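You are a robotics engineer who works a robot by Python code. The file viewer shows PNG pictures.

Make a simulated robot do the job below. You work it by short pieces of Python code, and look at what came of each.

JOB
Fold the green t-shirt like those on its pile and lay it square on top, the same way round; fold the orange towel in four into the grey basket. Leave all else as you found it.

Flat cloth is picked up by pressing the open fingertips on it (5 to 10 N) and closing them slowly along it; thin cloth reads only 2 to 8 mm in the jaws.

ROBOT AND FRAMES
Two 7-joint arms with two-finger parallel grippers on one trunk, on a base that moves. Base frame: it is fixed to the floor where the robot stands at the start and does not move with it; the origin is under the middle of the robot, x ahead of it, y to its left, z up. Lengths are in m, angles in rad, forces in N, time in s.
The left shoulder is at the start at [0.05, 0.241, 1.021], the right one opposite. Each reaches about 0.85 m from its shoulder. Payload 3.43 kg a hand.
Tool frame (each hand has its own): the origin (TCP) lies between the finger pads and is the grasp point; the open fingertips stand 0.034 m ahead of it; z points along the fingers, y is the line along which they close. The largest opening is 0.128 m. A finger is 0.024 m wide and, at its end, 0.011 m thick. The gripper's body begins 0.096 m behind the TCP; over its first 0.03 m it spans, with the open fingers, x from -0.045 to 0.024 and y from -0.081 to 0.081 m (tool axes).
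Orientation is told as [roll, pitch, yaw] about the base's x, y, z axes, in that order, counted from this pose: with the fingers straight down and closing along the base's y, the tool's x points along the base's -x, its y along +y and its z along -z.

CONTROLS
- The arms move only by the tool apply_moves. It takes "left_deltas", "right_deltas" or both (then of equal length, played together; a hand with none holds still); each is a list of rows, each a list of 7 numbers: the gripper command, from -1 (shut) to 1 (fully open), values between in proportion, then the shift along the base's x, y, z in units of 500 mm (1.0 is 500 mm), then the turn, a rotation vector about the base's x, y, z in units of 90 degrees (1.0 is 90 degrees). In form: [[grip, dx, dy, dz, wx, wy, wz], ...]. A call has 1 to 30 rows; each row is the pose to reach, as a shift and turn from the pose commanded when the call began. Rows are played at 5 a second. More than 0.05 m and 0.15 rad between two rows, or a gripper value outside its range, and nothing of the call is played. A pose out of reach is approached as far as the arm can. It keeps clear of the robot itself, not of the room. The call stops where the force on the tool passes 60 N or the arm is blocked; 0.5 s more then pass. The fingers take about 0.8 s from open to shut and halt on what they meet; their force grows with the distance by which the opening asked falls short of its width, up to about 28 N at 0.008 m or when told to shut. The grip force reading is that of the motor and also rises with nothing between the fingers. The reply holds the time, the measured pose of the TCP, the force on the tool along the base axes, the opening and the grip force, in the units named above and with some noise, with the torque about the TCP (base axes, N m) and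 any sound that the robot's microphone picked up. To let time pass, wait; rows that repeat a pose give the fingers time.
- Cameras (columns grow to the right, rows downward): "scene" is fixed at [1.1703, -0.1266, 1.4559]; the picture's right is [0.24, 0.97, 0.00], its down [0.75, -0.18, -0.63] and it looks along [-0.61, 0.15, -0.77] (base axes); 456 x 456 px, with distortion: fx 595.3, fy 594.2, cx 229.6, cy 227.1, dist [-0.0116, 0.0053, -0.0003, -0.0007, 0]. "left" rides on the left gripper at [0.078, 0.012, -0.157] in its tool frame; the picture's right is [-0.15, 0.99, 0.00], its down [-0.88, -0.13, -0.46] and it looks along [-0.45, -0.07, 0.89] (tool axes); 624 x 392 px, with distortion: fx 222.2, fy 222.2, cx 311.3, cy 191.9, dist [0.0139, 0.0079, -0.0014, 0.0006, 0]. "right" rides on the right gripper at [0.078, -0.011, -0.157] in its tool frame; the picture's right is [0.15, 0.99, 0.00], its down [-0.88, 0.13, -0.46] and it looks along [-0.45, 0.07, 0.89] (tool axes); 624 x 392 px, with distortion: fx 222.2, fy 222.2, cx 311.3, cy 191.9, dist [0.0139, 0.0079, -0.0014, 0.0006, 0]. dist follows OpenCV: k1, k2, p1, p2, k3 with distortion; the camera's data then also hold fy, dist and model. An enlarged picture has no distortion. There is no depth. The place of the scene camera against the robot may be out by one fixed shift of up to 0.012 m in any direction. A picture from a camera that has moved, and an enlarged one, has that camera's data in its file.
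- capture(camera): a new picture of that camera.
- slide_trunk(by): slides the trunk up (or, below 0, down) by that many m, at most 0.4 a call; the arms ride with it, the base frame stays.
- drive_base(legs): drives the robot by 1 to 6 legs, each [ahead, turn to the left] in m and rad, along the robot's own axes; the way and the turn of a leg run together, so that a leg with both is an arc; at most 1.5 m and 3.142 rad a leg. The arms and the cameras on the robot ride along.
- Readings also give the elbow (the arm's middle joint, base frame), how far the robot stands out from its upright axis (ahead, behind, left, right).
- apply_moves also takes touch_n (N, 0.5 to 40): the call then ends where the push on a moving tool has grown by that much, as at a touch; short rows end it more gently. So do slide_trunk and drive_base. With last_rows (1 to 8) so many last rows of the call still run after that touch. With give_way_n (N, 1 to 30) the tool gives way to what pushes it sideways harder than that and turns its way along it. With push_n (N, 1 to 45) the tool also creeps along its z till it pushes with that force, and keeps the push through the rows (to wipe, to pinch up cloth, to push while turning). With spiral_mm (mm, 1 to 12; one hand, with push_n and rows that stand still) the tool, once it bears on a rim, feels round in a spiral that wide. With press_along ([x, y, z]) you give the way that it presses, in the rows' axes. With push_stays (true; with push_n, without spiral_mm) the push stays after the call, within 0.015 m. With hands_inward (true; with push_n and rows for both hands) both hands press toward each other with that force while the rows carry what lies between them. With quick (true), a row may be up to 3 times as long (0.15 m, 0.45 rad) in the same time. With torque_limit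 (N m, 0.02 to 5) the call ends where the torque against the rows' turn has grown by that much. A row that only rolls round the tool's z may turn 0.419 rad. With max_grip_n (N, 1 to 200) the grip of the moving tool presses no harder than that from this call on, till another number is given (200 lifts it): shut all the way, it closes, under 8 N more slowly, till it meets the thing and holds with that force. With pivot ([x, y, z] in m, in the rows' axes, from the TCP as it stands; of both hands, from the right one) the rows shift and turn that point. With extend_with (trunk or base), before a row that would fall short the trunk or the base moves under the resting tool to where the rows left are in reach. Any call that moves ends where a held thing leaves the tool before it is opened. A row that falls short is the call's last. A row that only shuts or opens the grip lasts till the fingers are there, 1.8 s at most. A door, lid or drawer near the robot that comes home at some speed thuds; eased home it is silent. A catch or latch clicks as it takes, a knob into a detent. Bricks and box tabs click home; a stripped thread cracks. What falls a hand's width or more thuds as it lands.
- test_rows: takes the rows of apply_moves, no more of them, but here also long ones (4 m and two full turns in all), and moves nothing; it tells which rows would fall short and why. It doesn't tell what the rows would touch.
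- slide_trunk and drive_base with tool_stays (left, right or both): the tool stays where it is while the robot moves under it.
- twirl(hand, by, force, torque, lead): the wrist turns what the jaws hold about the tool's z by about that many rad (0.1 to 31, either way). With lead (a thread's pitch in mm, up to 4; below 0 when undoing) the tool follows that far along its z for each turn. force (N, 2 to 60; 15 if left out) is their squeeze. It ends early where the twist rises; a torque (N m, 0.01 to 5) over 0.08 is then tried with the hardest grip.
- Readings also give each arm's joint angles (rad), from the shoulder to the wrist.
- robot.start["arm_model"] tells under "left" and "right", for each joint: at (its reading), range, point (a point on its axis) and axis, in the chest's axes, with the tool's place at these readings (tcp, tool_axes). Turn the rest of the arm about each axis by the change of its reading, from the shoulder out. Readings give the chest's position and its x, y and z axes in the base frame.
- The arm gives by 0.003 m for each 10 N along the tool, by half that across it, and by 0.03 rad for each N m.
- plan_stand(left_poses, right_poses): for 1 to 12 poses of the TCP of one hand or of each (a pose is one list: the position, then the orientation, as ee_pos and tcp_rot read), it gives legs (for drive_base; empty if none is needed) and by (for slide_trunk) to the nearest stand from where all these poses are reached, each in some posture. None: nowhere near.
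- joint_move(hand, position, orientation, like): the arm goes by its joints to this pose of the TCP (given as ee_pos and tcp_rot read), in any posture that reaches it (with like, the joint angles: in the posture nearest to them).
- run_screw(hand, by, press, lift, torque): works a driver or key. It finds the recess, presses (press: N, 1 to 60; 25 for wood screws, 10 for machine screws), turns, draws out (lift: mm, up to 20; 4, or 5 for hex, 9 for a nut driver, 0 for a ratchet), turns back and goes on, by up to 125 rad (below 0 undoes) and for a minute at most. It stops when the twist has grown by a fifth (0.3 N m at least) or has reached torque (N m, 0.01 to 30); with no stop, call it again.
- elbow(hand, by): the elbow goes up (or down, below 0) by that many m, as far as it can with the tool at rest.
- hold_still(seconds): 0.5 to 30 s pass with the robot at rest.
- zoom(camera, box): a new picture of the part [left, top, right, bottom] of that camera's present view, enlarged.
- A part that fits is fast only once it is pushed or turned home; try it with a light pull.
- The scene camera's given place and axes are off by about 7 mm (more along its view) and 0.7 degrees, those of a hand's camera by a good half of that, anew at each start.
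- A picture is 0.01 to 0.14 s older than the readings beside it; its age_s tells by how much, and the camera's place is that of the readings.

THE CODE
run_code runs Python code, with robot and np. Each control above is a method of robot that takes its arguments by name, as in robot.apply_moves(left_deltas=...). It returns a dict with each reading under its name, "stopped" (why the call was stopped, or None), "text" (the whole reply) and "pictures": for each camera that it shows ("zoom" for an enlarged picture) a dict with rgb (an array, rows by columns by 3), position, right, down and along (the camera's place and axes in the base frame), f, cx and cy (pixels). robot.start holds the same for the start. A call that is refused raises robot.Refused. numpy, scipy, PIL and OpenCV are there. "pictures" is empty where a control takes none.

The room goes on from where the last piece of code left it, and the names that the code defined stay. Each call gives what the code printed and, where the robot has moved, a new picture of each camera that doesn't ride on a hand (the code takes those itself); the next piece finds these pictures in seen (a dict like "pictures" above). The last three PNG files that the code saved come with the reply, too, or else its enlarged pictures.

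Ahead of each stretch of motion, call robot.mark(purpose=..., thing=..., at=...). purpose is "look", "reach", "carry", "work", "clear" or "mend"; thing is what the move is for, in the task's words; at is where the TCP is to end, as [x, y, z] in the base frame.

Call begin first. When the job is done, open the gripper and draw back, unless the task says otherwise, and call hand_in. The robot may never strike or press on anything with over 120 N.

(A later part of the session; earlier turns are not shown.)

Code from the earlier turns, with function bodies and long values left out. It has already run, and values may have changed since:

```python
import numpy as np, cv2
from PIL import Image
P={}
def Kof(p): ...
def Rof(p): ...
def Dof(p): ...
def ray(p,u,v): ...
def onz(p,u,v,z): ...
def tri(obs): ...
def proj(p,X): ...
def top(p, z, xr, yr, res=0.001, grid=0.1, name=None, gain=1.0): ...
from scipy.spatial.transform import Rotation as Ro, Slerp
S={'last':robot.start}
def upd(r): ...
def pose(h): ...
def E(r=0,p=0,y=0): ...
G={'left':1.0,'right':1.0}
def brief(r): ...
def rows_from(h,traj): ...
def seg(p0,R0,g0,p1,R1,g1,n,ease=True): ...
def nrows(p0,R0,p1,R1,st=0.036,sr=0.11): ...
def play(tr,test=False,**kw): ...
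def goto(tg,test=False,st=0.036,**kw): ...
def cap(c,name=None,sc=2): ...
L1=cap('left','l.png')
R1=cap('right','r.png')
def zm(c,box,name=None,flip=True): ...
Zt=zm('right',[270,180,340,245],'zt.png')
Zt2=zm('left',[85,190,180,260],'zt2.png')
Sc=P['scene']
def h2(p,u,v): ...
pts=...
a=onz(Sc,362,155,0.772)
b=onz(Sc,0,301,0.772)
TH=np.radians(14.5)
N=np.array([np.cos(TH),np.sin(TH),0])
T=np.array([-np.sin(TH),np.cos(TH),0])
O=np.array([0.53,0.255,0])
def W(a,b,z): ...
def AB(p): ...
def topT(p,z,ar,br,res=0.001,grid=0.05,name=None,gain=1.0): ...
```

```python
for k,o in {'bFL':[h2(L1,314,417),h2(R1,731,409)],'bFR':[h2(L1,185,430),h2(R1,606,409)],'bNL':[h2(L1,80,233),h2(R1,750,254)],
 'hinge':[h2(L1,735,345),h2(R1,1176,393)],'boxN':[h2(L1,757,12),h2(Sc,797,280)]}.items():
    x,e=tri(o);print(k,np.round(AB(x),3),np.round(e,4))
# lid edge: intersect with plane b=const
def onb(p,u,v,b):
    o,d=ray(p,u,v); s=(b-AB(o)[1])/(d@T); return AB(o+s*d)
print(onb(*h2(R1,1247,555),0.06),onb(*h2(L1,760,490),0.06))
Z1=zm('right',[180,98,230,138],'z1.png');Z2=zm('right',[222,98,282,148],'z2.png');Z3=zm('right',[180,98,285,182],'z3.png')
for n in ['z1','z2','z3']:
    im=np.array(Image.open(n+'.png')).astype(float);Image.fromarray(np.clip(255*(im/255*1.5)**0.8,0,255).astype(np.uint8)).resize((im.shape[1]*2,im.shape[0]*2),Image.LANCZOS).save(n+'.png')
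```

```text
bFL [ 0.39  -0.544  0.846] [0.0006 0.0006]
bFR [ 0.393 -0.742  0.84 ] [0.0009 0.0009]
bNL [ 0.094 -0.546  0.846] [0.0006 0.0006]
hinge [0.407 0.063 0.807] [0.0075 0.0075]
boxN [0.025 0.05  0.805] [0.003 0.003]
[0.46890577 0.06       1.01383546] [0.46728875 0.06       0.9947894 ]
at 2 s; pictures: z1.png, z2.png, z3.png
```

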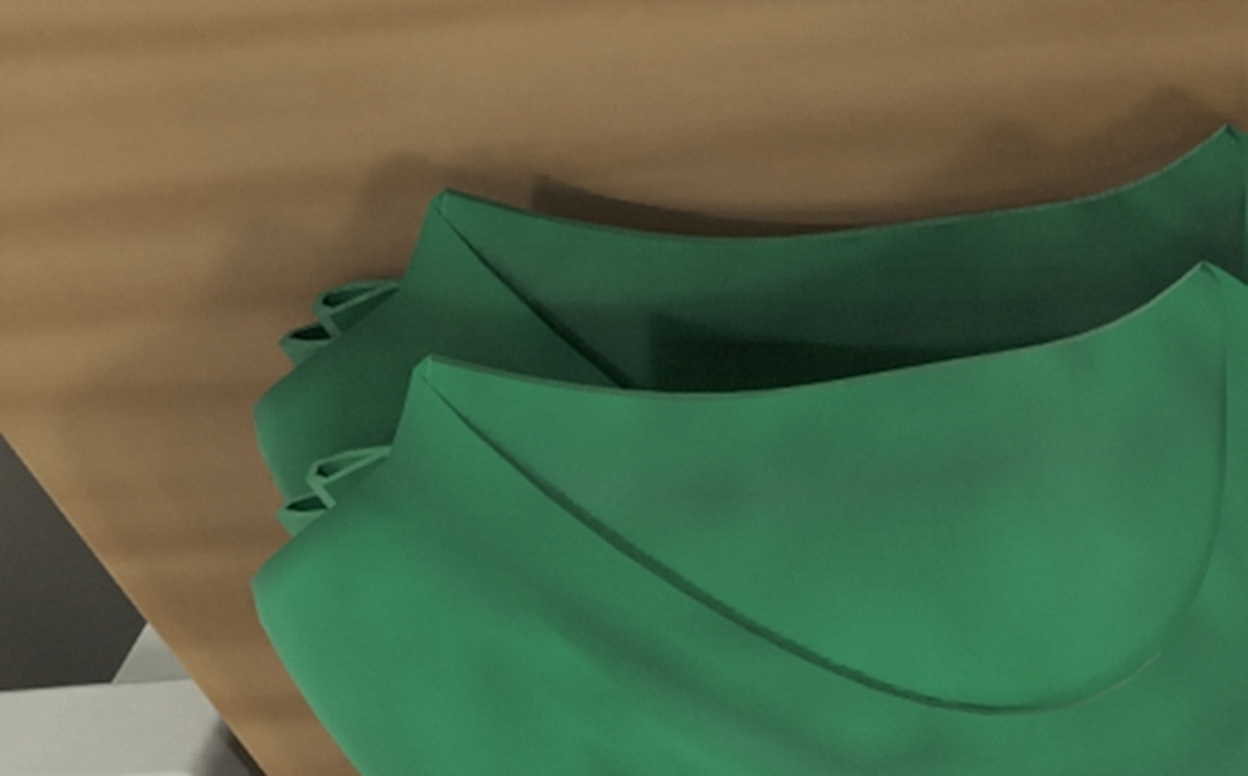

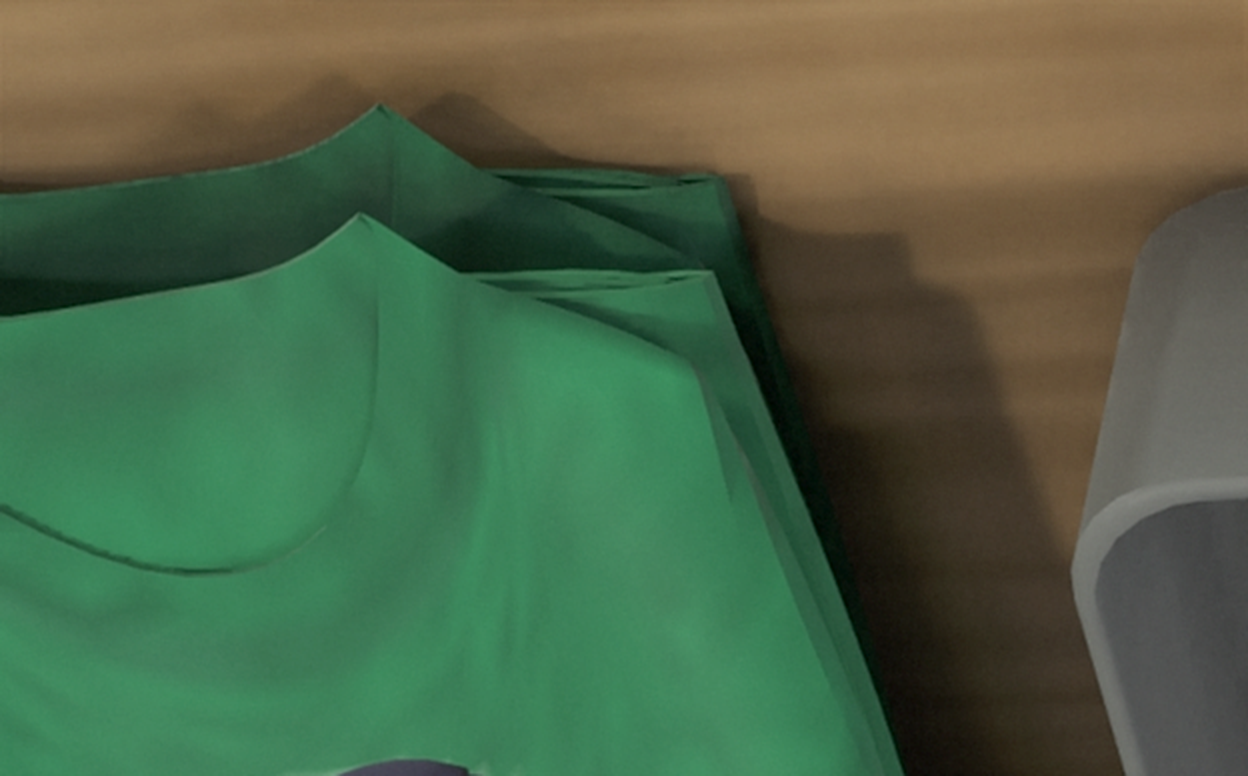

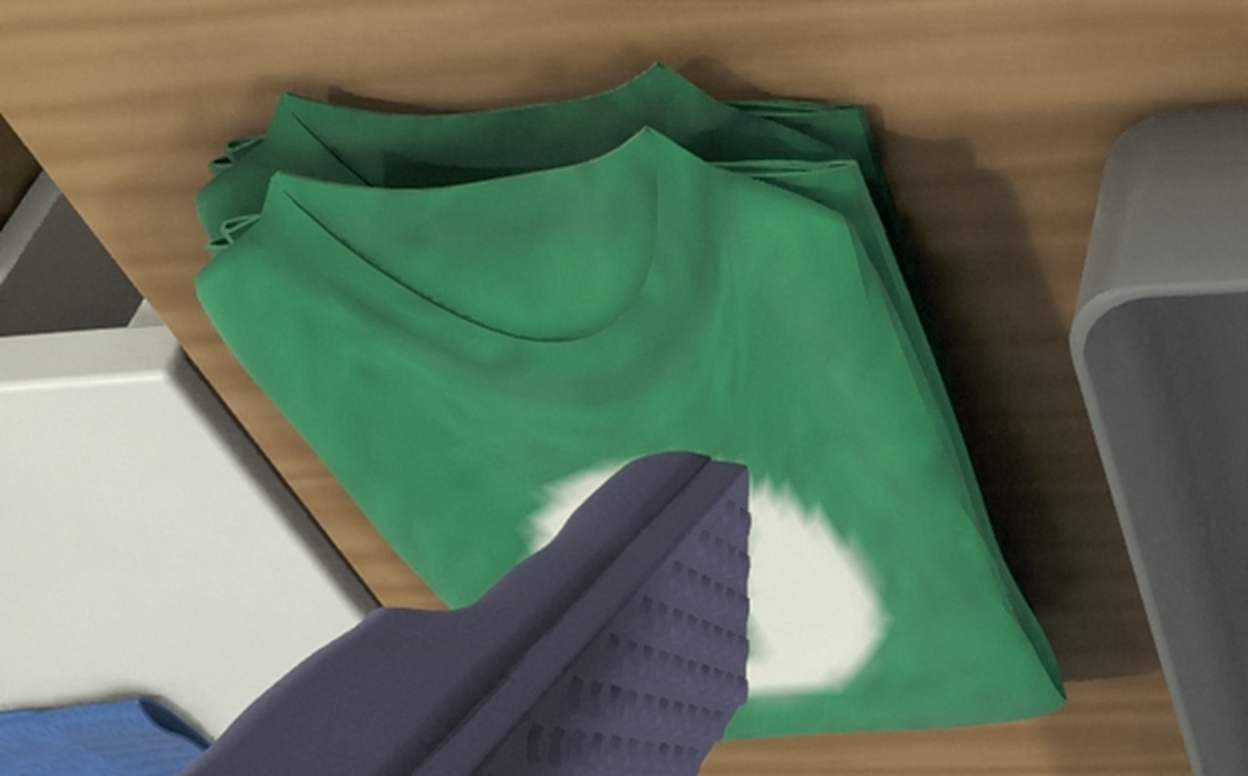

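```python
def base():
    x,y,h=S['last']['robot x, y, heading']; q=AB([x,y,0]); return np.array([q[0],q[1],h-TH])
def sim_legs(q,legs):
    a,b,h=q
    for d,t in legs:
        c=d*(np.sinc(t/2/np.pi)); a+=c*np.cos(h+t/2); b+=c*np.sin(h+t/2); h+=t
    return np.array([a,b,h])
print(base(), sim_legs(base(),[[0.16,-0.46],[0.21,0.712]]))
Sc0=cap('scene')
ZB0=zm('scene',[70,0,270,230])
robot.mark(purpose='reach',thing='green t-shirt',at=list(W(0.35,-0.48,1.12)))
r=upd(robot.drive_base(legs=[[0.16,-0.46]]));brief(r);print(base(),r['stands out'])
L2=cap('left','l.png');R2=cap('right','r.png');Sc2=cap('scene','s.png')
```

```text
[-0.57496877 -0.11324649 -0.25207274] [-2.41753535e-01 -2.58441520e-01 -7.27415392e-05]
t 4.1 stopped None
  left [ 0.7842 -0.1144  1.1198] [  0.  -24.9 -11.3] F [-0.7, -0.7, -0.8] w 0.128 ff 0.1
  right [ 0.5517 -0.6466  1.1197] [  0.2 -28.2 -25.9] F [1.2, 2.7, -0.3] w 0.128 ff 0.1
   ['robot x, y, heading: [0.1593, -0.0362, -0.448]']
[-0.43180299 -0.18910873 -0.70107274] [0.65, 0.28, 0.4, 0.48]
at 4 s; pictures: scene, l.png, r.png, s.png
```

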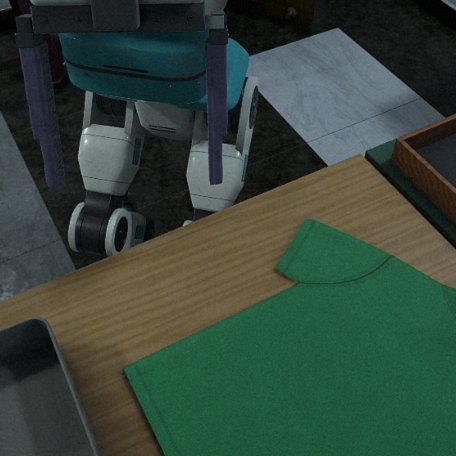

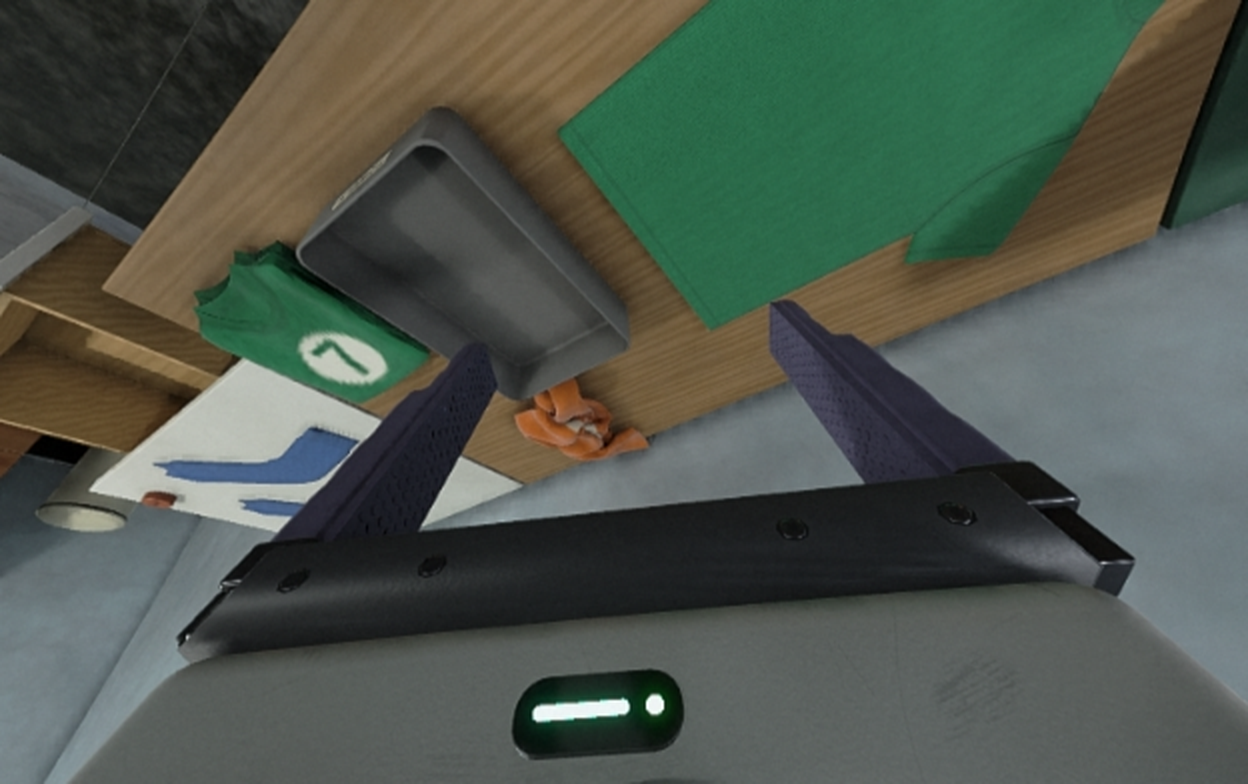

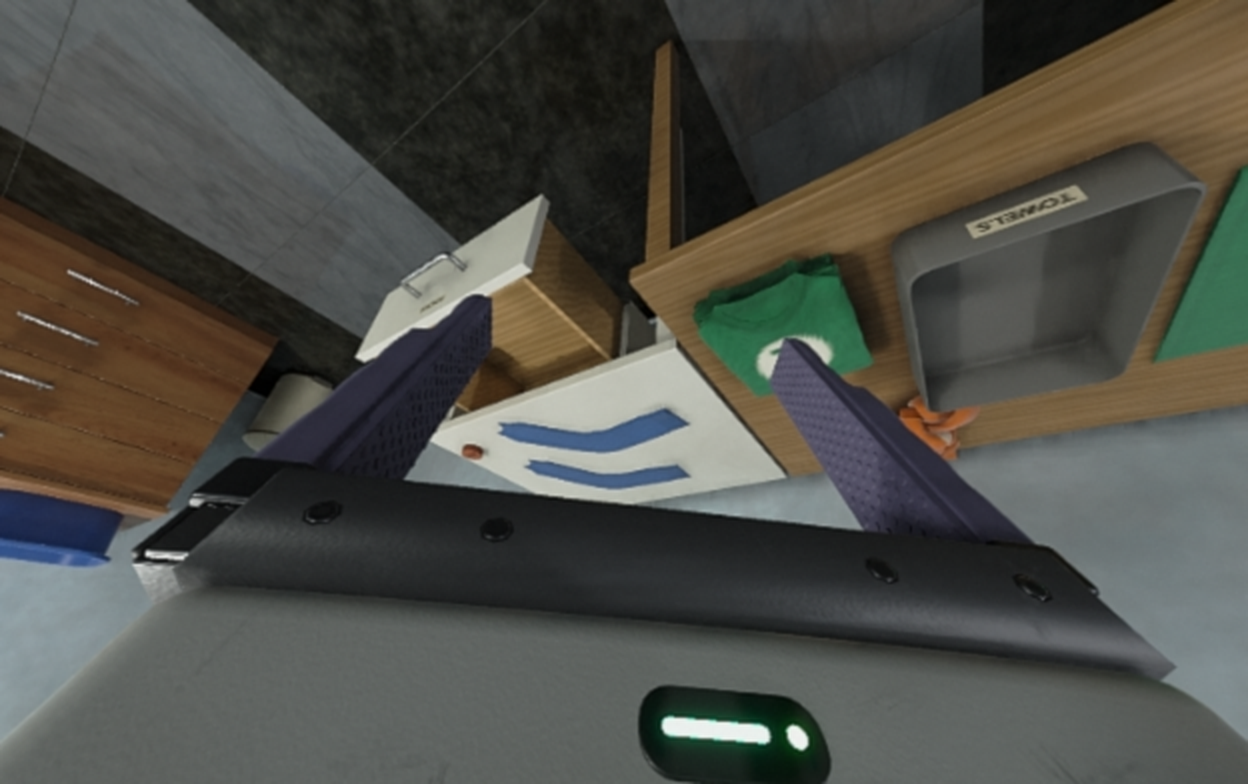

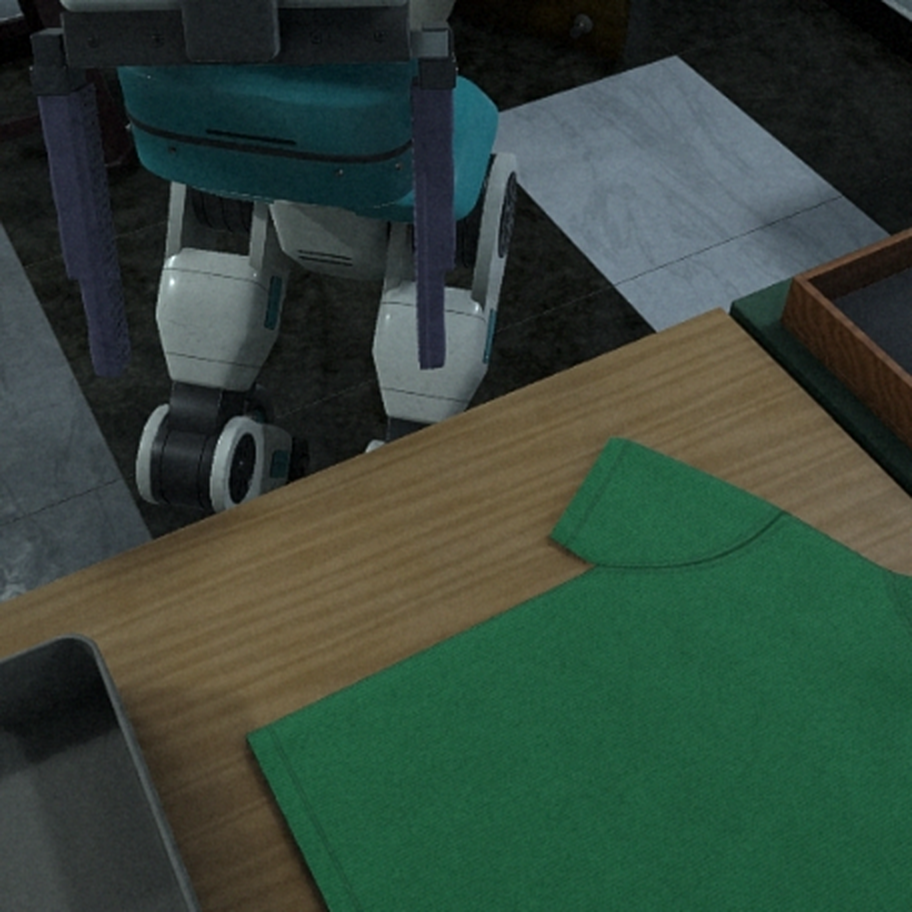

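```python
def torobot(p,xyh):
    x,y,h=xyh; M=Ro.from_euler('z',-h).as_matrix(); q=dict(p)
    q['position']=M@(np.array(p['position'])-[x,y,0])
    for k in ['right','down','along']: q[k]=M@np.array(p[k])
    return q
A0=torobot(Sc,[0.0017,0.0014,0.001]);A2=torobot(Sc2,S['last']['robot x, y, heading'])
for k,(u0,u2) in {'slotL':((290,40),(208,131)),'slotR':((370,31),(295,142)),'screwL':((255,66),(173,150)),'screwR':((410,47),(340,172))}.items():
    print(k,tri([h2(A0,*u0),h2(A2,*u2)]))
def zb(c,box,name,sc=2,g=1.4):
    p=robot.zoom(camera=c,box=box)['pictures']['zoom']
    im=p['rgb'].astype(float);Image.fromarray(np.clip(255*(im/255*g)**0.85,0,255).astype(np.uint8)).resize((im.shape[1]*sc,im.shape[0]*sc),Image.LANCZOS).save(name)
    return p
Z3=zb('right',[180,98,285,182],'tmp.png') and Z3
ZpL=zb('left',[90,110,225,210],'z1.png');ZpR=zb('right',[335,115,450,205],'z2.png');ZtL=zb('left',[245,180,335,240],'z3.png')
```

```text
slotL (array([ 0.13381346, -0.04151981,  0.82803753]), [9.235875291156006e-05, 9.235875291139228e-05])
slotR (array([0.12995958, 0.03653086, 0.82466191]), [0.0004968759176820193, 0.0004968759176820739])
screwL (array([ 0.13601642, -0.07780826,  0.80552045]), [0.0013028889352648416, 0.0013028889352648886])
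screwR (array([0.13138636, 0.07554121, 0.8011757 ]), [0.0006619068267048057, 0.0006619068267048717])
at 4 s; pictures: z1.png, z2.png, z3.png
```

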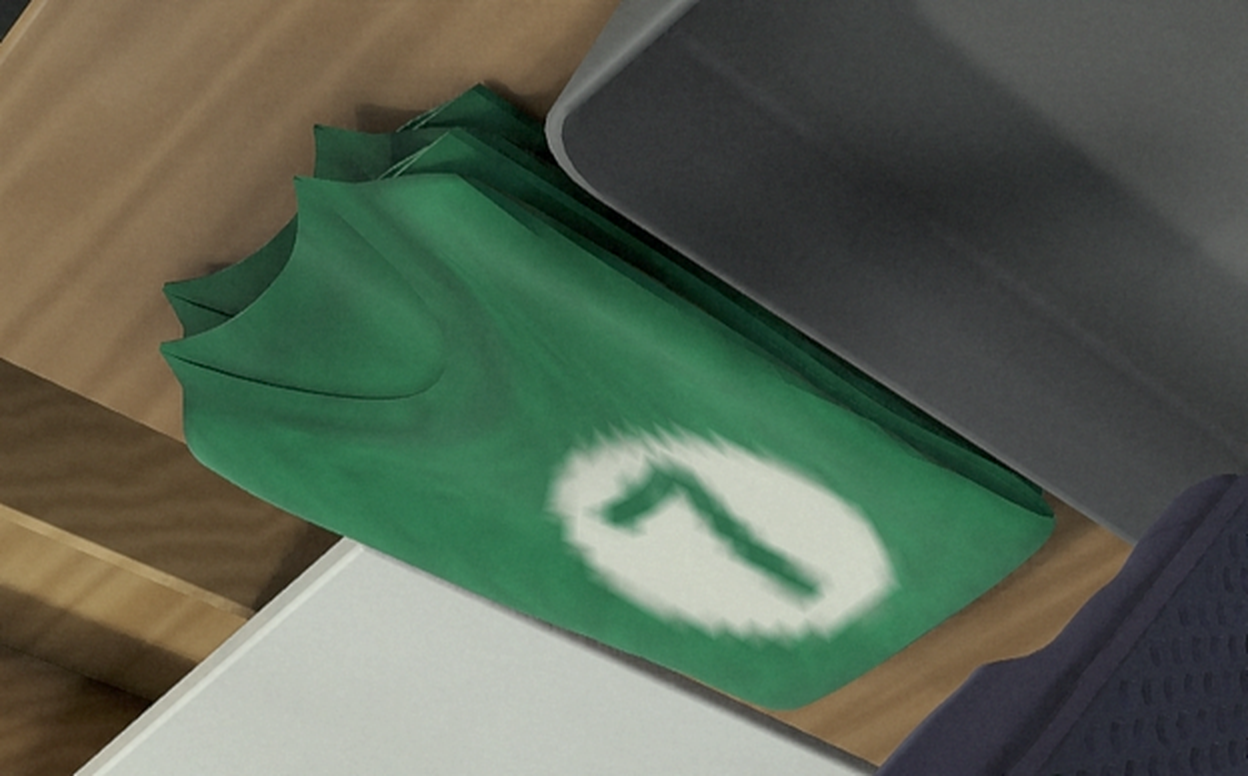

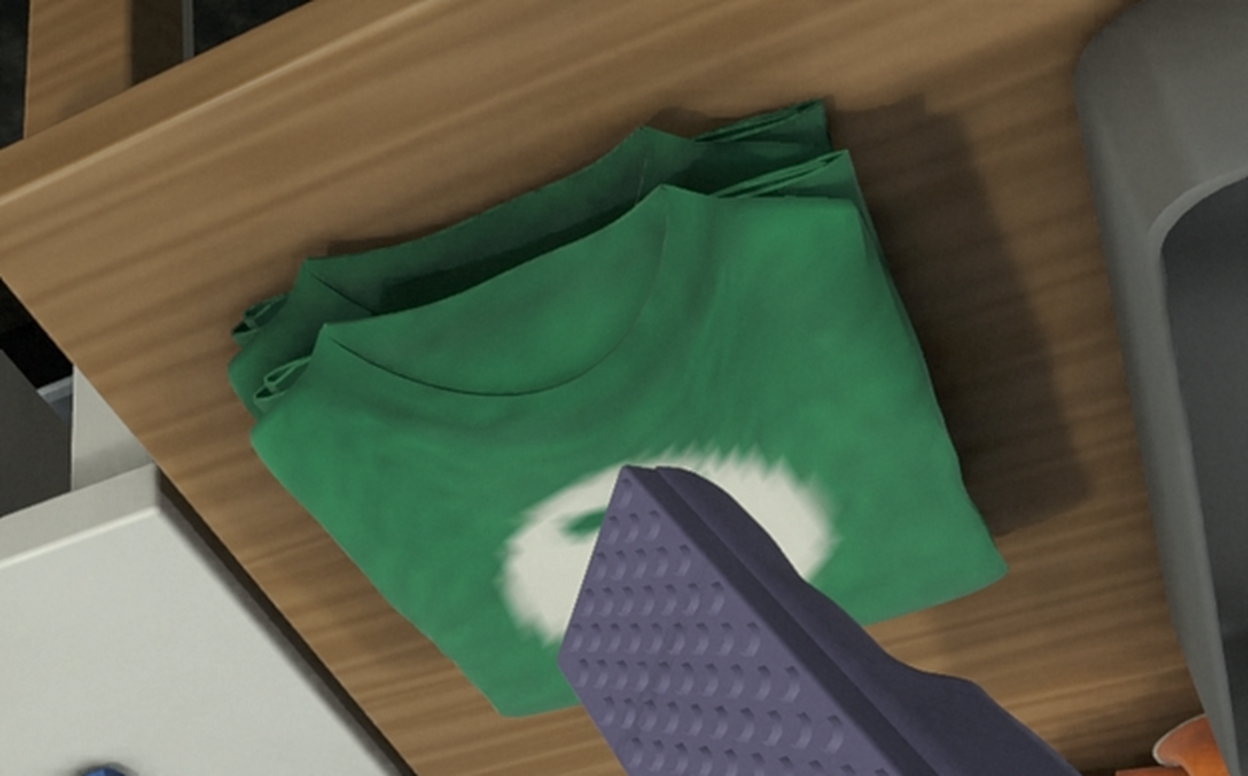

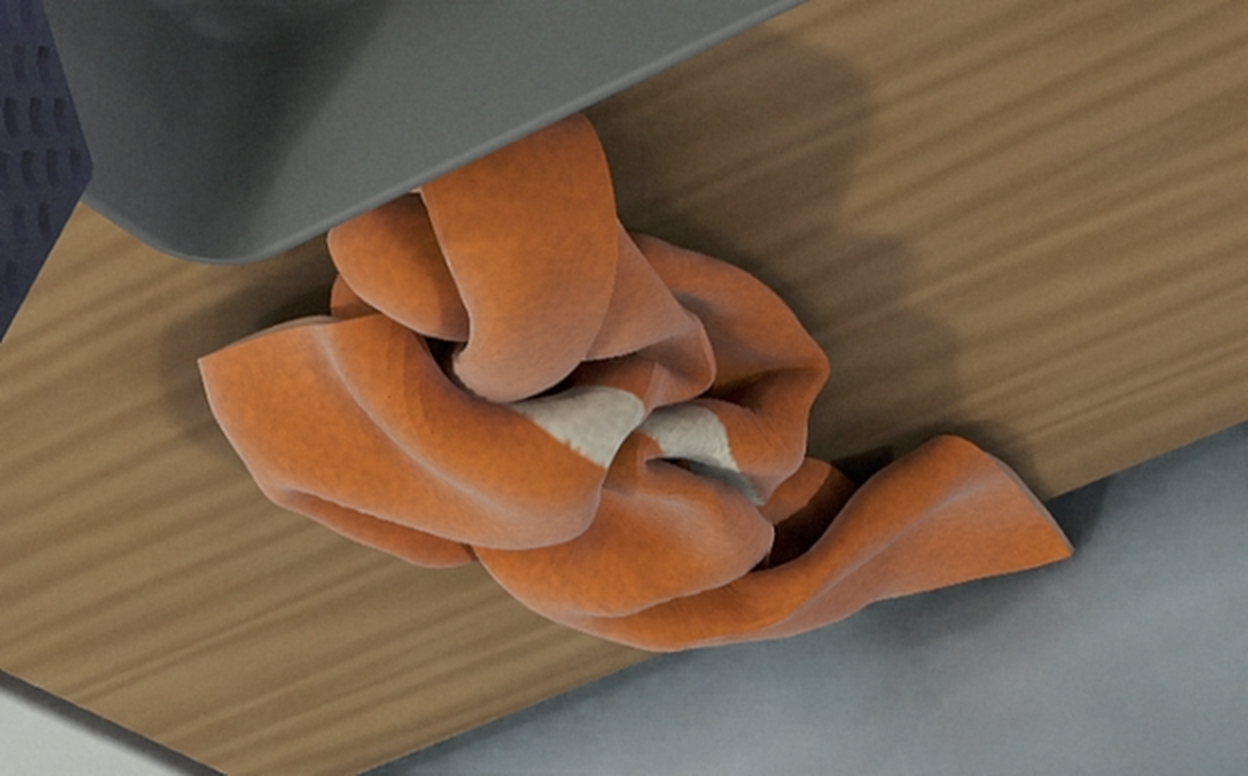

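```python
for k,o in {'tipL':[(Z3,647,128),(ZpL,296,177),(ZpR,663,185)],'tipR':[(Z3,276,173),(ZpL,161,346),(ZpR,326,324)],
 'tipL0':[(Z3,660,63),(ZpL,315,124),(ZpR,642,127)],'tipR0':[(Z3,286,93),(ZpL,164,285),(ZpR,306,259)],
 'hemL':[(Z3,855,160),(ZpL,453,128),(ZpR,847,150)],'hemL0':[(Z3,862,105),(ZpL,480,83),(ZpR,822,101)],
 'shL':[(Z3,845,216),(ZpL,460,176),(ZpR,856,203)],'shR':[(Z3,196,285),(ZpL,190,445),(ZpR,251,437)],
 'farL':[(Z3,1065,700),(ZpL,1054,520),(ZpR,1006,571)],'farR':[(ZpL,785,709),(ZpR,503,715)]}.items():
    x,e=tri([h2(*q) for q in o]);print(k,np.round(AB(x),3),np.round(e,4))
for k,o in {'tw1':[(Zt,184,142),(Zt2,123,152),h2(ZtL,198,359)],'tw2':[(Zt,418,305),h2(ZtL,1072,551)]}.items():
    x,e=tri(o);print(k,np.round(AB(x),3),np.round(e,4))
for k,(u0,u2) in {'thighL':((402,178),(395,292)),'kneeL':((262,395),(185,445))}.items():
    print(k,tri([h2(A0,*u0),h2(A2,*u2)]))
AM=robot.start['arm_model']
def fk(h,q,full=False):
    m=AM[h];R=np.eye(3);t=np.zeros(3);pts=[];axs=[]
    for i in range(7):
        ax=np.array(m['axis'][i]);ax=ax/np.linalg.norm(ax);pt=np.array(m['point'][i])
        pts.append(R@pt+t);axs.append(R@ax)
        Ri=cv2.Rodrigues(ax*(q[i]-m['at'][i]))[0]
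        t=R@(pt-Ri@pt)+t;R=R@Ri
    p=R@np.array(m['tcp'])+t;Rt=R@np.array(m['tool_axes']).T
    return (p,Rt,np.array(pts),np.array(axs)) if full else (p,Rt)
R_DOWN=np.diag([-1.,1,-1])
def ik(h,p,Rm,q0,it=80):
    q=np.array(q0,float);rg=np.array(AM[h]['range']);lo=rg[:,0]+0.03;hi=rg[:,1]-0.03
    for _ in range(it):
        pp,RR,pts,axs=fk(h,q,True)
        e=np.r_[p-pp,0.2*cv2.Rodrigues(Rm@RR.T)[0].ravel()]
        if np.linalg.norm(e)<2e-4:break
        J=np.vstack([np.cross(axs,pp-pts).T,0.2*axs.T])
        act=np.ones(7,bool)
        for k in range(3):
            Ja=J*act;dq=Ja.T@np.linalg.solve(Ja@Ja.T+1e-4*np.eye(6),e)
            bad=((q<=lo+1e-6)&(dq<0))|((q>=hi-1e-6)&(dq>0))
            if not bad.any():break
            act&=~bad
        dq*=min(1,0.25/max(1e-9,np.abs(dq).max()));q=np.clip(q+dq,lo,hi)
    return q,np.linalg.norm(e)
def ikT(h,pab,Rtab,stand,cz,q0=None):
    # pab: table-frame position, Rtab: rotation (from fingers down) in table axes
    M=Ro.from_euler('z',-stand[2]).as_matrix()
    p=M@(np.array(pab)-[stand[0],stand[1],cz]);Rm=M@Rtab.as_matrix()@R_DOWN
    q,e=ik(h,p,Rm,AM[h]['at'] if q0 is None else q0)
    el=M.T@fk(h,q,True)[2][3]+[stand[0],stand[1],cz]
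    return q,e,el
print(fk('left',S['last']['left_joint angles'])[0],S['last']['chest position'])
for sa in [-0.22,-0.20,-0.18]:
  for pit in [20,30,40,50]:
    tip=np.array([0.555,-0.16,0.778]);R=E(0,-pit,0);tcp=tip-R.apply([0,0,-0.034])
    q,e,el=ikT('left',tcp,R,[sa,-0.26,0],1.02)
    tip=np.array([0.48,-0.45,0.778]);tcp=tip-R.apply([0,0,-0.034])
    q2,e2,el2=ikT('right',tcp,R,[sa,-0.26,0],1.02)
    print(sa,pit,round(e,4),np.round(q[3],2),round(e2,4),np.round(q2[3],2))
```

```text
tipL [ 0.065 -0.844  0.807] [0.0029 0.0028 0.0022]
tipR [ 0.071 -0.943  0.806] [0.0034 0.0027 0.0026]
tipL0 [ 0.062 -0.845  0.786] [0.0027 0.0026 0.0019]
tipR0 [ 0.063 -0.945  0.785] [0.0031 0.0025 0.0022]
hemL [ 0.082 -0.8    0.801] [0.0027 0.0031 0.0018]
hemL0 [ 0.082 -0.802  0.78 ] [0.0029 0.0026 0.0018]
shL [ 0.089 -0.802  0.813] [0.0031 0.003  0.002 ]
shR [ 0.095 -0.978  0.813] [0.0026 0.002  0.0019]
farL [ 0.276 -0.793  0.811] [0.0024 0.0024 0.0014]
farR [ 0.286 -0.963  0.811] [0.001 0.001]
tw1 [ 0.476 -0.834  0.787] [0.0007 0.0009 0.0015]
tw2 [ 0.718 -0.706  0.783] [0.0006 0.0006]
thighL (array([0.00854051, 0.08413638, 0.54772468]), [0.0009769543308224408, 0.0009769543308224503])
kneeL (array([ 0.16212814, -0.1331691 ,  0.39095107]), [0.010158761573932779, 0.010158761573932881])
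[0.59962793 0.20037717 0.09971305] [0.157, -0.0357, 1.0199]
-0.22 20 0.032 0.06 0.0 0.96
-0.22 30 0.0001 0.38 0.0 1.25
-0.22 40 0.0 0.87 0.0 1.46
-0.22 50 0.0001 1.1 0.0 1.61
-0.2 20 0.0158 0.06 0.0001 1.11
-0.2 30 0.0002 0.7 0.0 1.37
-0.2 40 0.0001 1.03 0.0 1.57
-0.2 50 0.0001 1.23 0.0 1.7
-0.18 20 0.0001 0.3 0.0001 1.24
-0.18 30 0.0 0.89 0.0 1.48
-0.18 40 0.0001 1.16 0.0 1.66
-0.18 50 0.0002 1.34 0.0001 1.79
at 4 s; pictures: none, as the robot has not moved
```

```python
q=base();d=(-0.20-q[0])/np.sin(-q[2])*(-q[2]);print(d,sim_legs(q,[[d,-q[2]]]))
robot.mark(purpose='reach',thing='green t-shirt',at=list(W(0.40,-0.08,1.12)))
r=upd(robot.drive_base(legs=[[float(d),float(-q[2])]]));brief(r);print(base(),r['stands out'])
L3=cap('left','l.png');R3=cap('right','r.png');Sc3=cap('scene')
```

```text
0.2519398976848735 [-0.2        -0.27386435  0.        ]
t 6.7 stopped None
  left [0.9251 0.2986 1.1199] [  0.  -24.9  30.1] F [-0.6, -1.1, -0.8] w 0.128 ff 0.2
  right [ 1.1022 -0.2544  1.1197] [  0.2 -28.2  15.5] F [-0.8, 3.5, 0.4] w 0.128 ff 0.1
   ['robot x, y, heading: [0.4049, -0.058, 0.279]']
[-0.19948421 -0.27170767  0.02592726] [0.65, 0.28, 0.4, 0.48]
at 7 s; pictures: scene, l.png, r.png
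```

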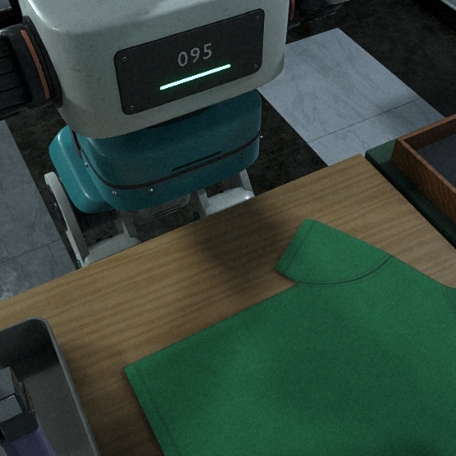

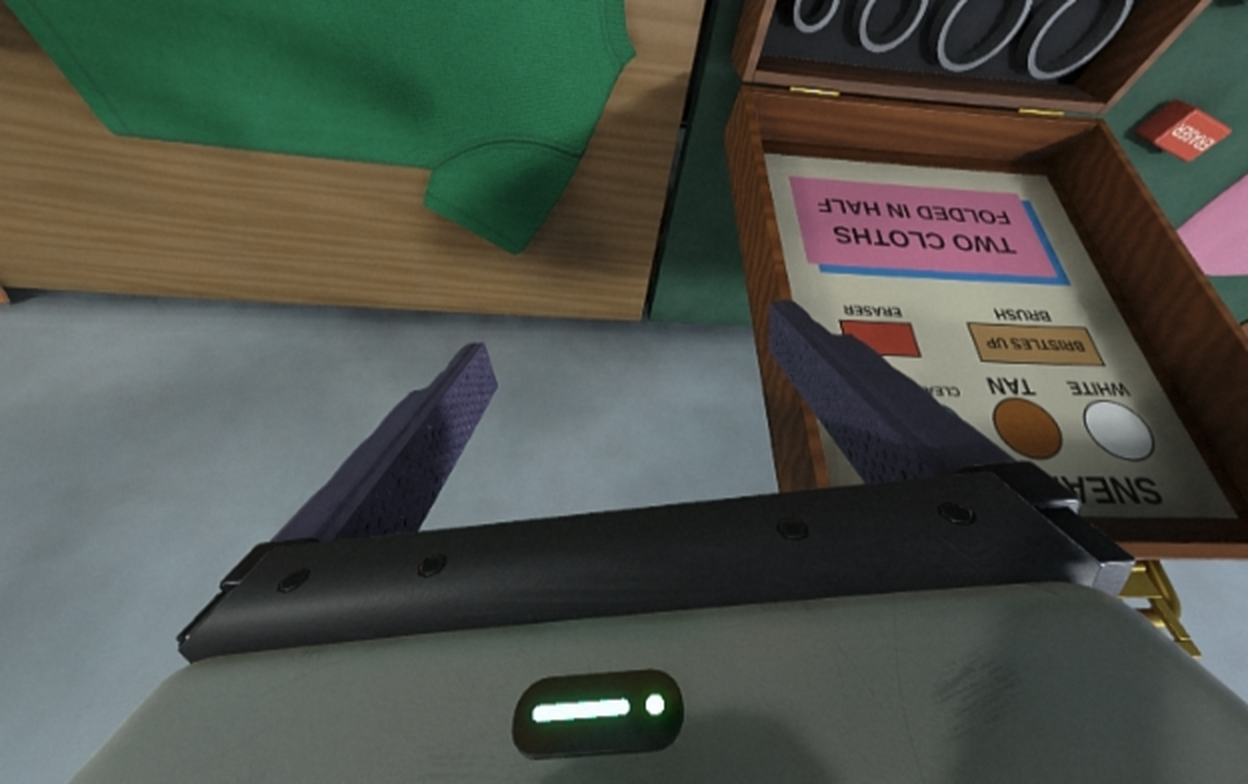

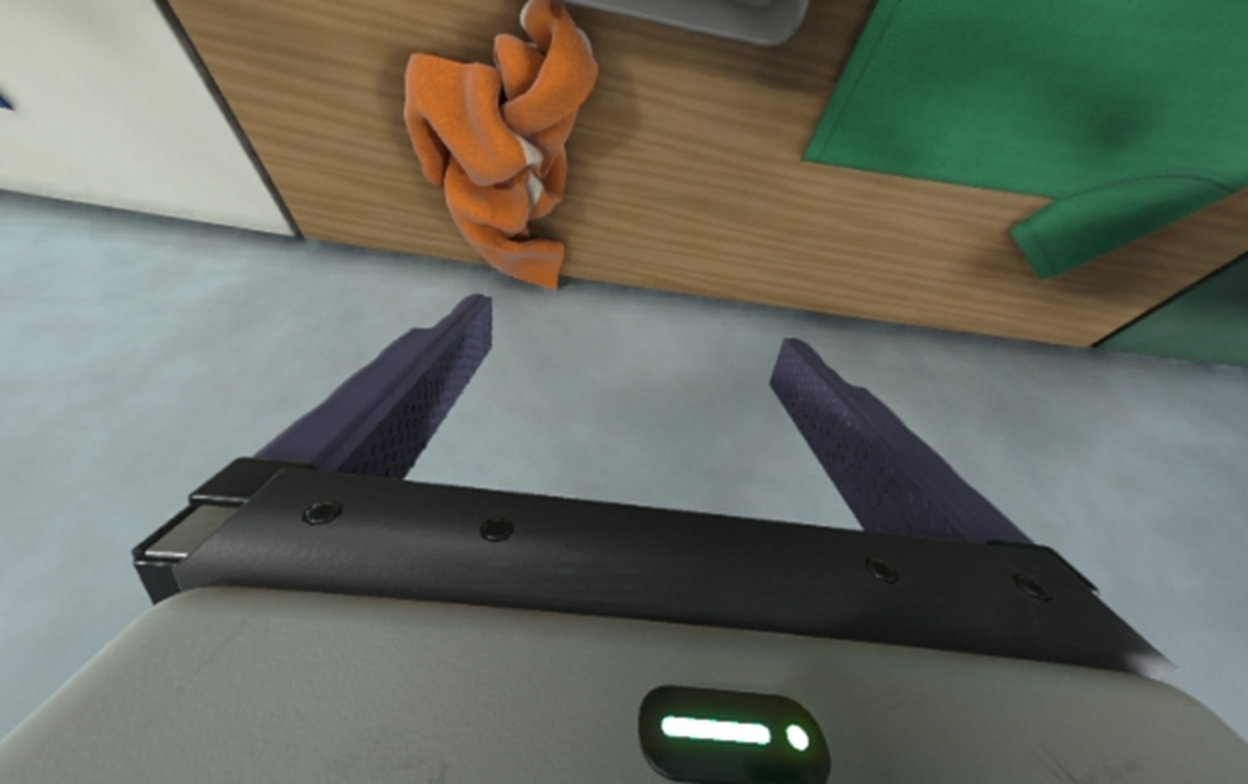

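```python
ZtR3=zb('right',[180,0,320,150],'z1.png',g=1.3)
from scipy.optimize import least_squares
for k,o in {'hemF':[h2(L3,114,134),h2(R3,803,160),h2(L2,711,331),h2(R2,1155,361),h2(R1,766,405)],'pitF':[h2(L3,432,169),h2(R3,1056,199),h2(L2,912,234)],
 'slvLowF':[h2(L3,425,204),h2(R3,1010,231),h2(L2,906,263)],'slvTipF':[h2(L3,518,254),h2(R3,1041,279),h2(L2,993,255)],'neckF':[h2(L3,636,54)],
 'hemN':[h2(L2,558,131)],'tabFL':[h2(L3,643,320),h2(R3,1090,346),h2(L2,1158,236)],'tabFR':[h2(R3,303,238),h2(L2,524,484),h2(R2,790,477)]}.items():
    pts[k]=pts.get(k,[])+o
pts['tabNL']=[(P['scene'],362,155),(P['left'],285,136.5)]
pts['tabNR']=[h2(L2,103,288),h2(R2,630,281),h2(R1,289,167)]
camid={id(L1):0,id(L2):0,id(L3):0,id(P['left']):0,id(R1):1,id(R2):1,id(R3):1,id(Sc):2}
def corr(p,c):
    q=dict(p);M=Rof(p);q['position']=np.array(p['position'])+M.T@c[3:]
    M2=cv2.Rodrigues(np.array(c[:3]))[0]@M
    q['right'],q['down'],q['along']=M2;return q
names=list(pts)
def res(x):
    C=x[:18].reshape(3,6);z=x[18];X=x[19:].reshape(-1,2);o=[]
    for k,xy in zip(names,X):
        Xw=[xy[0],xy[1],z+(0 if k.startswith('tab') else 0.003)]
        for p,u,v in pts[k]: o+=list((proj(corr(p,C[camid[id(p)]]),Xw)[0]-[u,v])/0.7)
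    sg=np.array([[.005]*3+[.003]*3]*2+[[.008]*3+[.008]*3])
    return np.r_[o,(C/sg).ravel()]
x0=np.r_[np.zeros(18),0.772,np.array([onz(*pts[k][0],0.775)[:2] for k in names]).ravel()]
so=least_squares(res,x0,loss='soft_l1');x=so.x;CC=x[:18].reshape(3,6);print(np.round(CC,4),'z',x[18],'rms',np.sqrt(np.mean(so.fun**2)))
PT={k:AB([*xy,x[18]]) for k,xy in zip(names,x[19:].reshape(-1,2))}
for k in PT: print(k,np.round(PT[k],4))
```

```text
[[ 0.0028  0.0065  0.0056  0.0014 -0.0009 -0.0016]
 [ 0.0067 -0.0012 -0.001  -0.0041  0.0006  0.0002]
 [-0.0116 -0.0022  0.0098  0.0016 -0.0028 -0.006 ]] z 0.7803013428838039 rms 0.8117924781783715
hemN [ 0.1671 -0.4819  0.7803]
slvTipN [ 0.0663 -0.1459  0.7803]
slvLowN [ 0.1238 -0.2363  0.7803]
pitN [ 0.1587 -0.2218  0.7803]
neckN [ 0.2685 -0.034   0.7803]
neckF [ 0.3759 -0.0311  0.7803]
slvTipF [ 0.5841 -0.1369  0.7803]
slvLowF [ 0.5314 -0.2267  0.7803]
tabFL [0.6767 0.0281 0.7803]
tabFR [ 0.7025 -1.0263  0.7803]
hemF [ 0.4958 -0.4754  0.7803]
pitF [ 0.4924 -0.2149  0.7803]
tabNL [-0.0148  0.0146  0.7803]
tabNR [ 0.0045 -1.0341  0.7803]
at 7 s; pictures: z1.png
```

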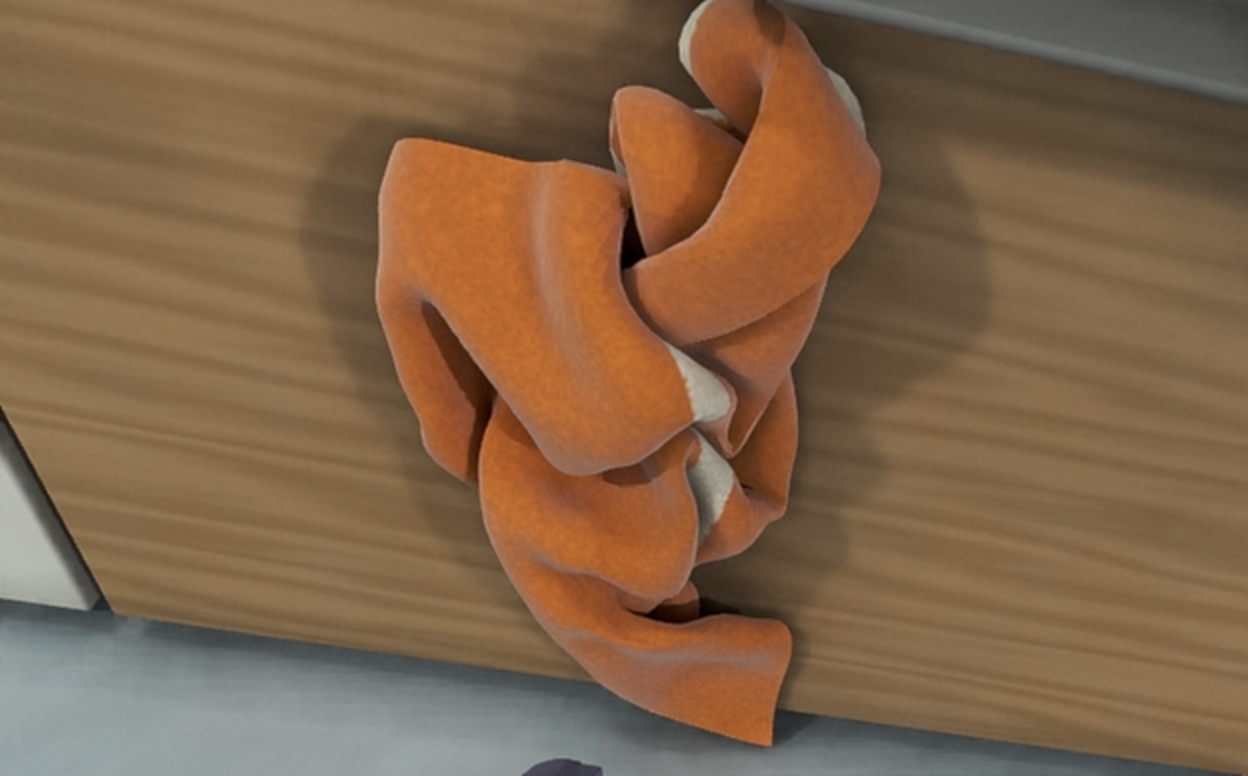

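```python
RT=Ro.from_euler('z',TH)
def cc(p,c): return corr(p,CC[{'left':0,'right':1,'scene':2}[c]])
def gw(w): return float(np.clip(w/0.064-1,-1,1))
def TP(tip,R,w):
    # fingertip point (table frame), rotation in table axes, opening -> base TCP pose
    Rb=RT*R; return (W(*tip)-Rb.apply([0,0,-0.034]),Rb,gw(w))
def tipof(h):
    p,R=pose(h); return AB(p+R.apply([0,0,-0.034])),RT.inv()*R
def tips():
    for h in ['left','right']:
        t,R=tipof(h);print('  tip',h,np.round(t,4),np.round(R.as_euler('xyz',degrees=True),1))
def wof(h): return (G[h]+1)*0.064
from scipy.interpolate import PchipInterpolator
def curve(h,wps,start=None):
    # wps: list of (tip,R,w); smooth curve from the present pose; returns f(s), lengths
    t0,R0=tipof(h) if start is None else start[:2]
    w0=wof(h) if start is None else start[2]
    Ps=np.array([t0]+[np.array(w[0],float) for w in wps]);Rs=[R0]+[w[1] for w in wps];ws=[w0]+[w[2] for w in wps]
    return Ps,Rs,ws
def multi(wp,st=0.035,sr=0.11,minn=1,starts={},ease=0.4):
    cs={h:curve(h,w,starts.get(h)) for h,w in wp.items()}
    K=len(next(iter(wp.values())))
    d=np.array([max(max(np.linalg.norm(c[0][i+1]-c[0][i])/st,(c[1][i+1]*c[1][i].inv()).magnitude()/sr,0.3) for c in cs.values()) for i in range(K)])
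    kn=np.r_[0,np.cumsum(d)]/d.sum();n=max(minn,int(np.ceil(d.sum())))
    while True:
        s=np.arange(1,n+1)/n;s=np.clip((1-ease)*s+ease*(3*s*s-2*s**3),0,1);kn[-1]=1
        tr={};ok=True
        for h,(Ps,Rs,ws) in cs.items():
            pp=PchipInterpolator(kn,Ps)(s);rr=Slerp(kn,Ro.concatenate(Rs))(s);ww=np.interp(s,kn,ws)
            tr[h]=[TP(pp[i],rr[i],ww[i]) for i in range(n)]
            al=[TP(Ps[0],Rs[0],ws[0])]+tr[h]
            for u,v in zip(al[:-1],al[1:]):
                if np.linalg.norm(u[0]-v[0])>0.046 or (u[1]*v[1].inv()).magnitude()>0.14: ok=False
        if ok: return tr
        n+=1
def run(tr,test=False,**kw):
    n=len(next(iter(tr.values())))
    if test:
        k=int(np.ceil(n/30)); idx=list(range(n-1,-1,-k))[::-1]
        return play({h:[t[i] for i in idx] for h,t in tr.items()},True)
    k=int(np.ceil(n/30));m=int(np.ceil(n/k))
    for i in range(0,n,m):
        r=play({h:t[i:i+m] for h,t in tr.items()},**kw)
        if r['stopped']: break
    tips();return r
ZT=0.780
wpA={'left':[((0.16,-0.135,0.93),E(0,-5,-65),0.06),((0.099,-0.152,0.803),E(0,0,-89),0.036)],
     'right':[((0.235,-0.485,0.93),E(0,-5,70),0.06),((0.188,-0.466,0.803),E(0,0,91),0.030)]}
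trA=multi(wpA);print(len(trA['left']));run(trA,True)
for h in wpA: print(ikT(h,np.array(wpA[h][-1][0])+[0,0,0.034],wpA[h][-1][1],base(),1.02))
```

```text
18
every row is in reach
(array([ 1.90037164,  0.64305548, -1.69188   ,  2.29308824,  1.82094774,
       -1.45807191,  0.04068863]), np.float64(4.0060854983192986e-06), array([0.0865145 , 0.14700281, 1.10189092]))
(array([ 1.79154193,  0.91366352, -1.64370689,  2.0994185 ,  1.73846751,
       -1.59124357, -0.37971027]), np.float64(7.105269578279425e-07), array([ 0.06324116, -0.73942417,  1.06351732]))
at 7 s; pictures: scene
```

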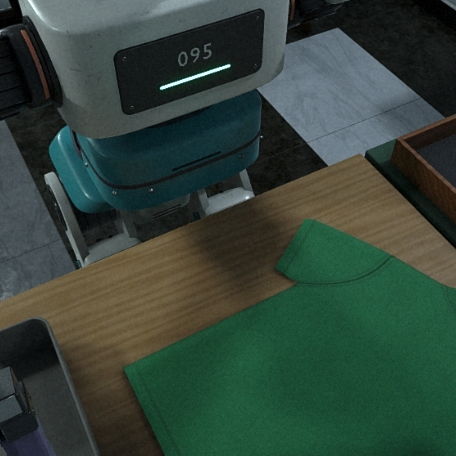

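```python
robot.mark(purpose='reach',thing='green t-shirt: near sleeve and hem corner',at=list(trA['left'][-1][0]))
r=run(trA)
print(r['left_elbow'],r['right_elbow'],r['chest position'])
L4=cap('left','l.png');R4=cap('right','r.png');Sc4=cap('scene','s.png')
```

```text
t 10.7 stopped None
  left [0.6637 0.1327 0.8368] [  0.    0.  -74.7] F [1.3, 0.1, 1.4] w 0.0357 ff 0.0
  right [ 0.8285 -0.1484  0.837 ] [ -0.2   0.3 105.3] F [-0.2, 1.6, 0.6] w 0.0301 ff 0.1
   ["left joints allow a turn about the tool's z of: [2.967, -3.665]", "right joints allow a turn about the tool's z of: [3.316, -2.618]", 'robot x, y, heading: [0.4053, -0.058, 0.279]']
  tip left [ 0.0988 -0.1519  0.8028] [  0.    0.  -89.2]
  tip right [ 0.1881 -0.4655  0.803 ] [-0.2  0.3 90.8]
[0.579, 0.42, 1.092] [0.774, -0.443, 1.062] [0.4027, -0.057, 1.0201]
at 11 s; pictures: scene, l.png, r.png, s.png
```

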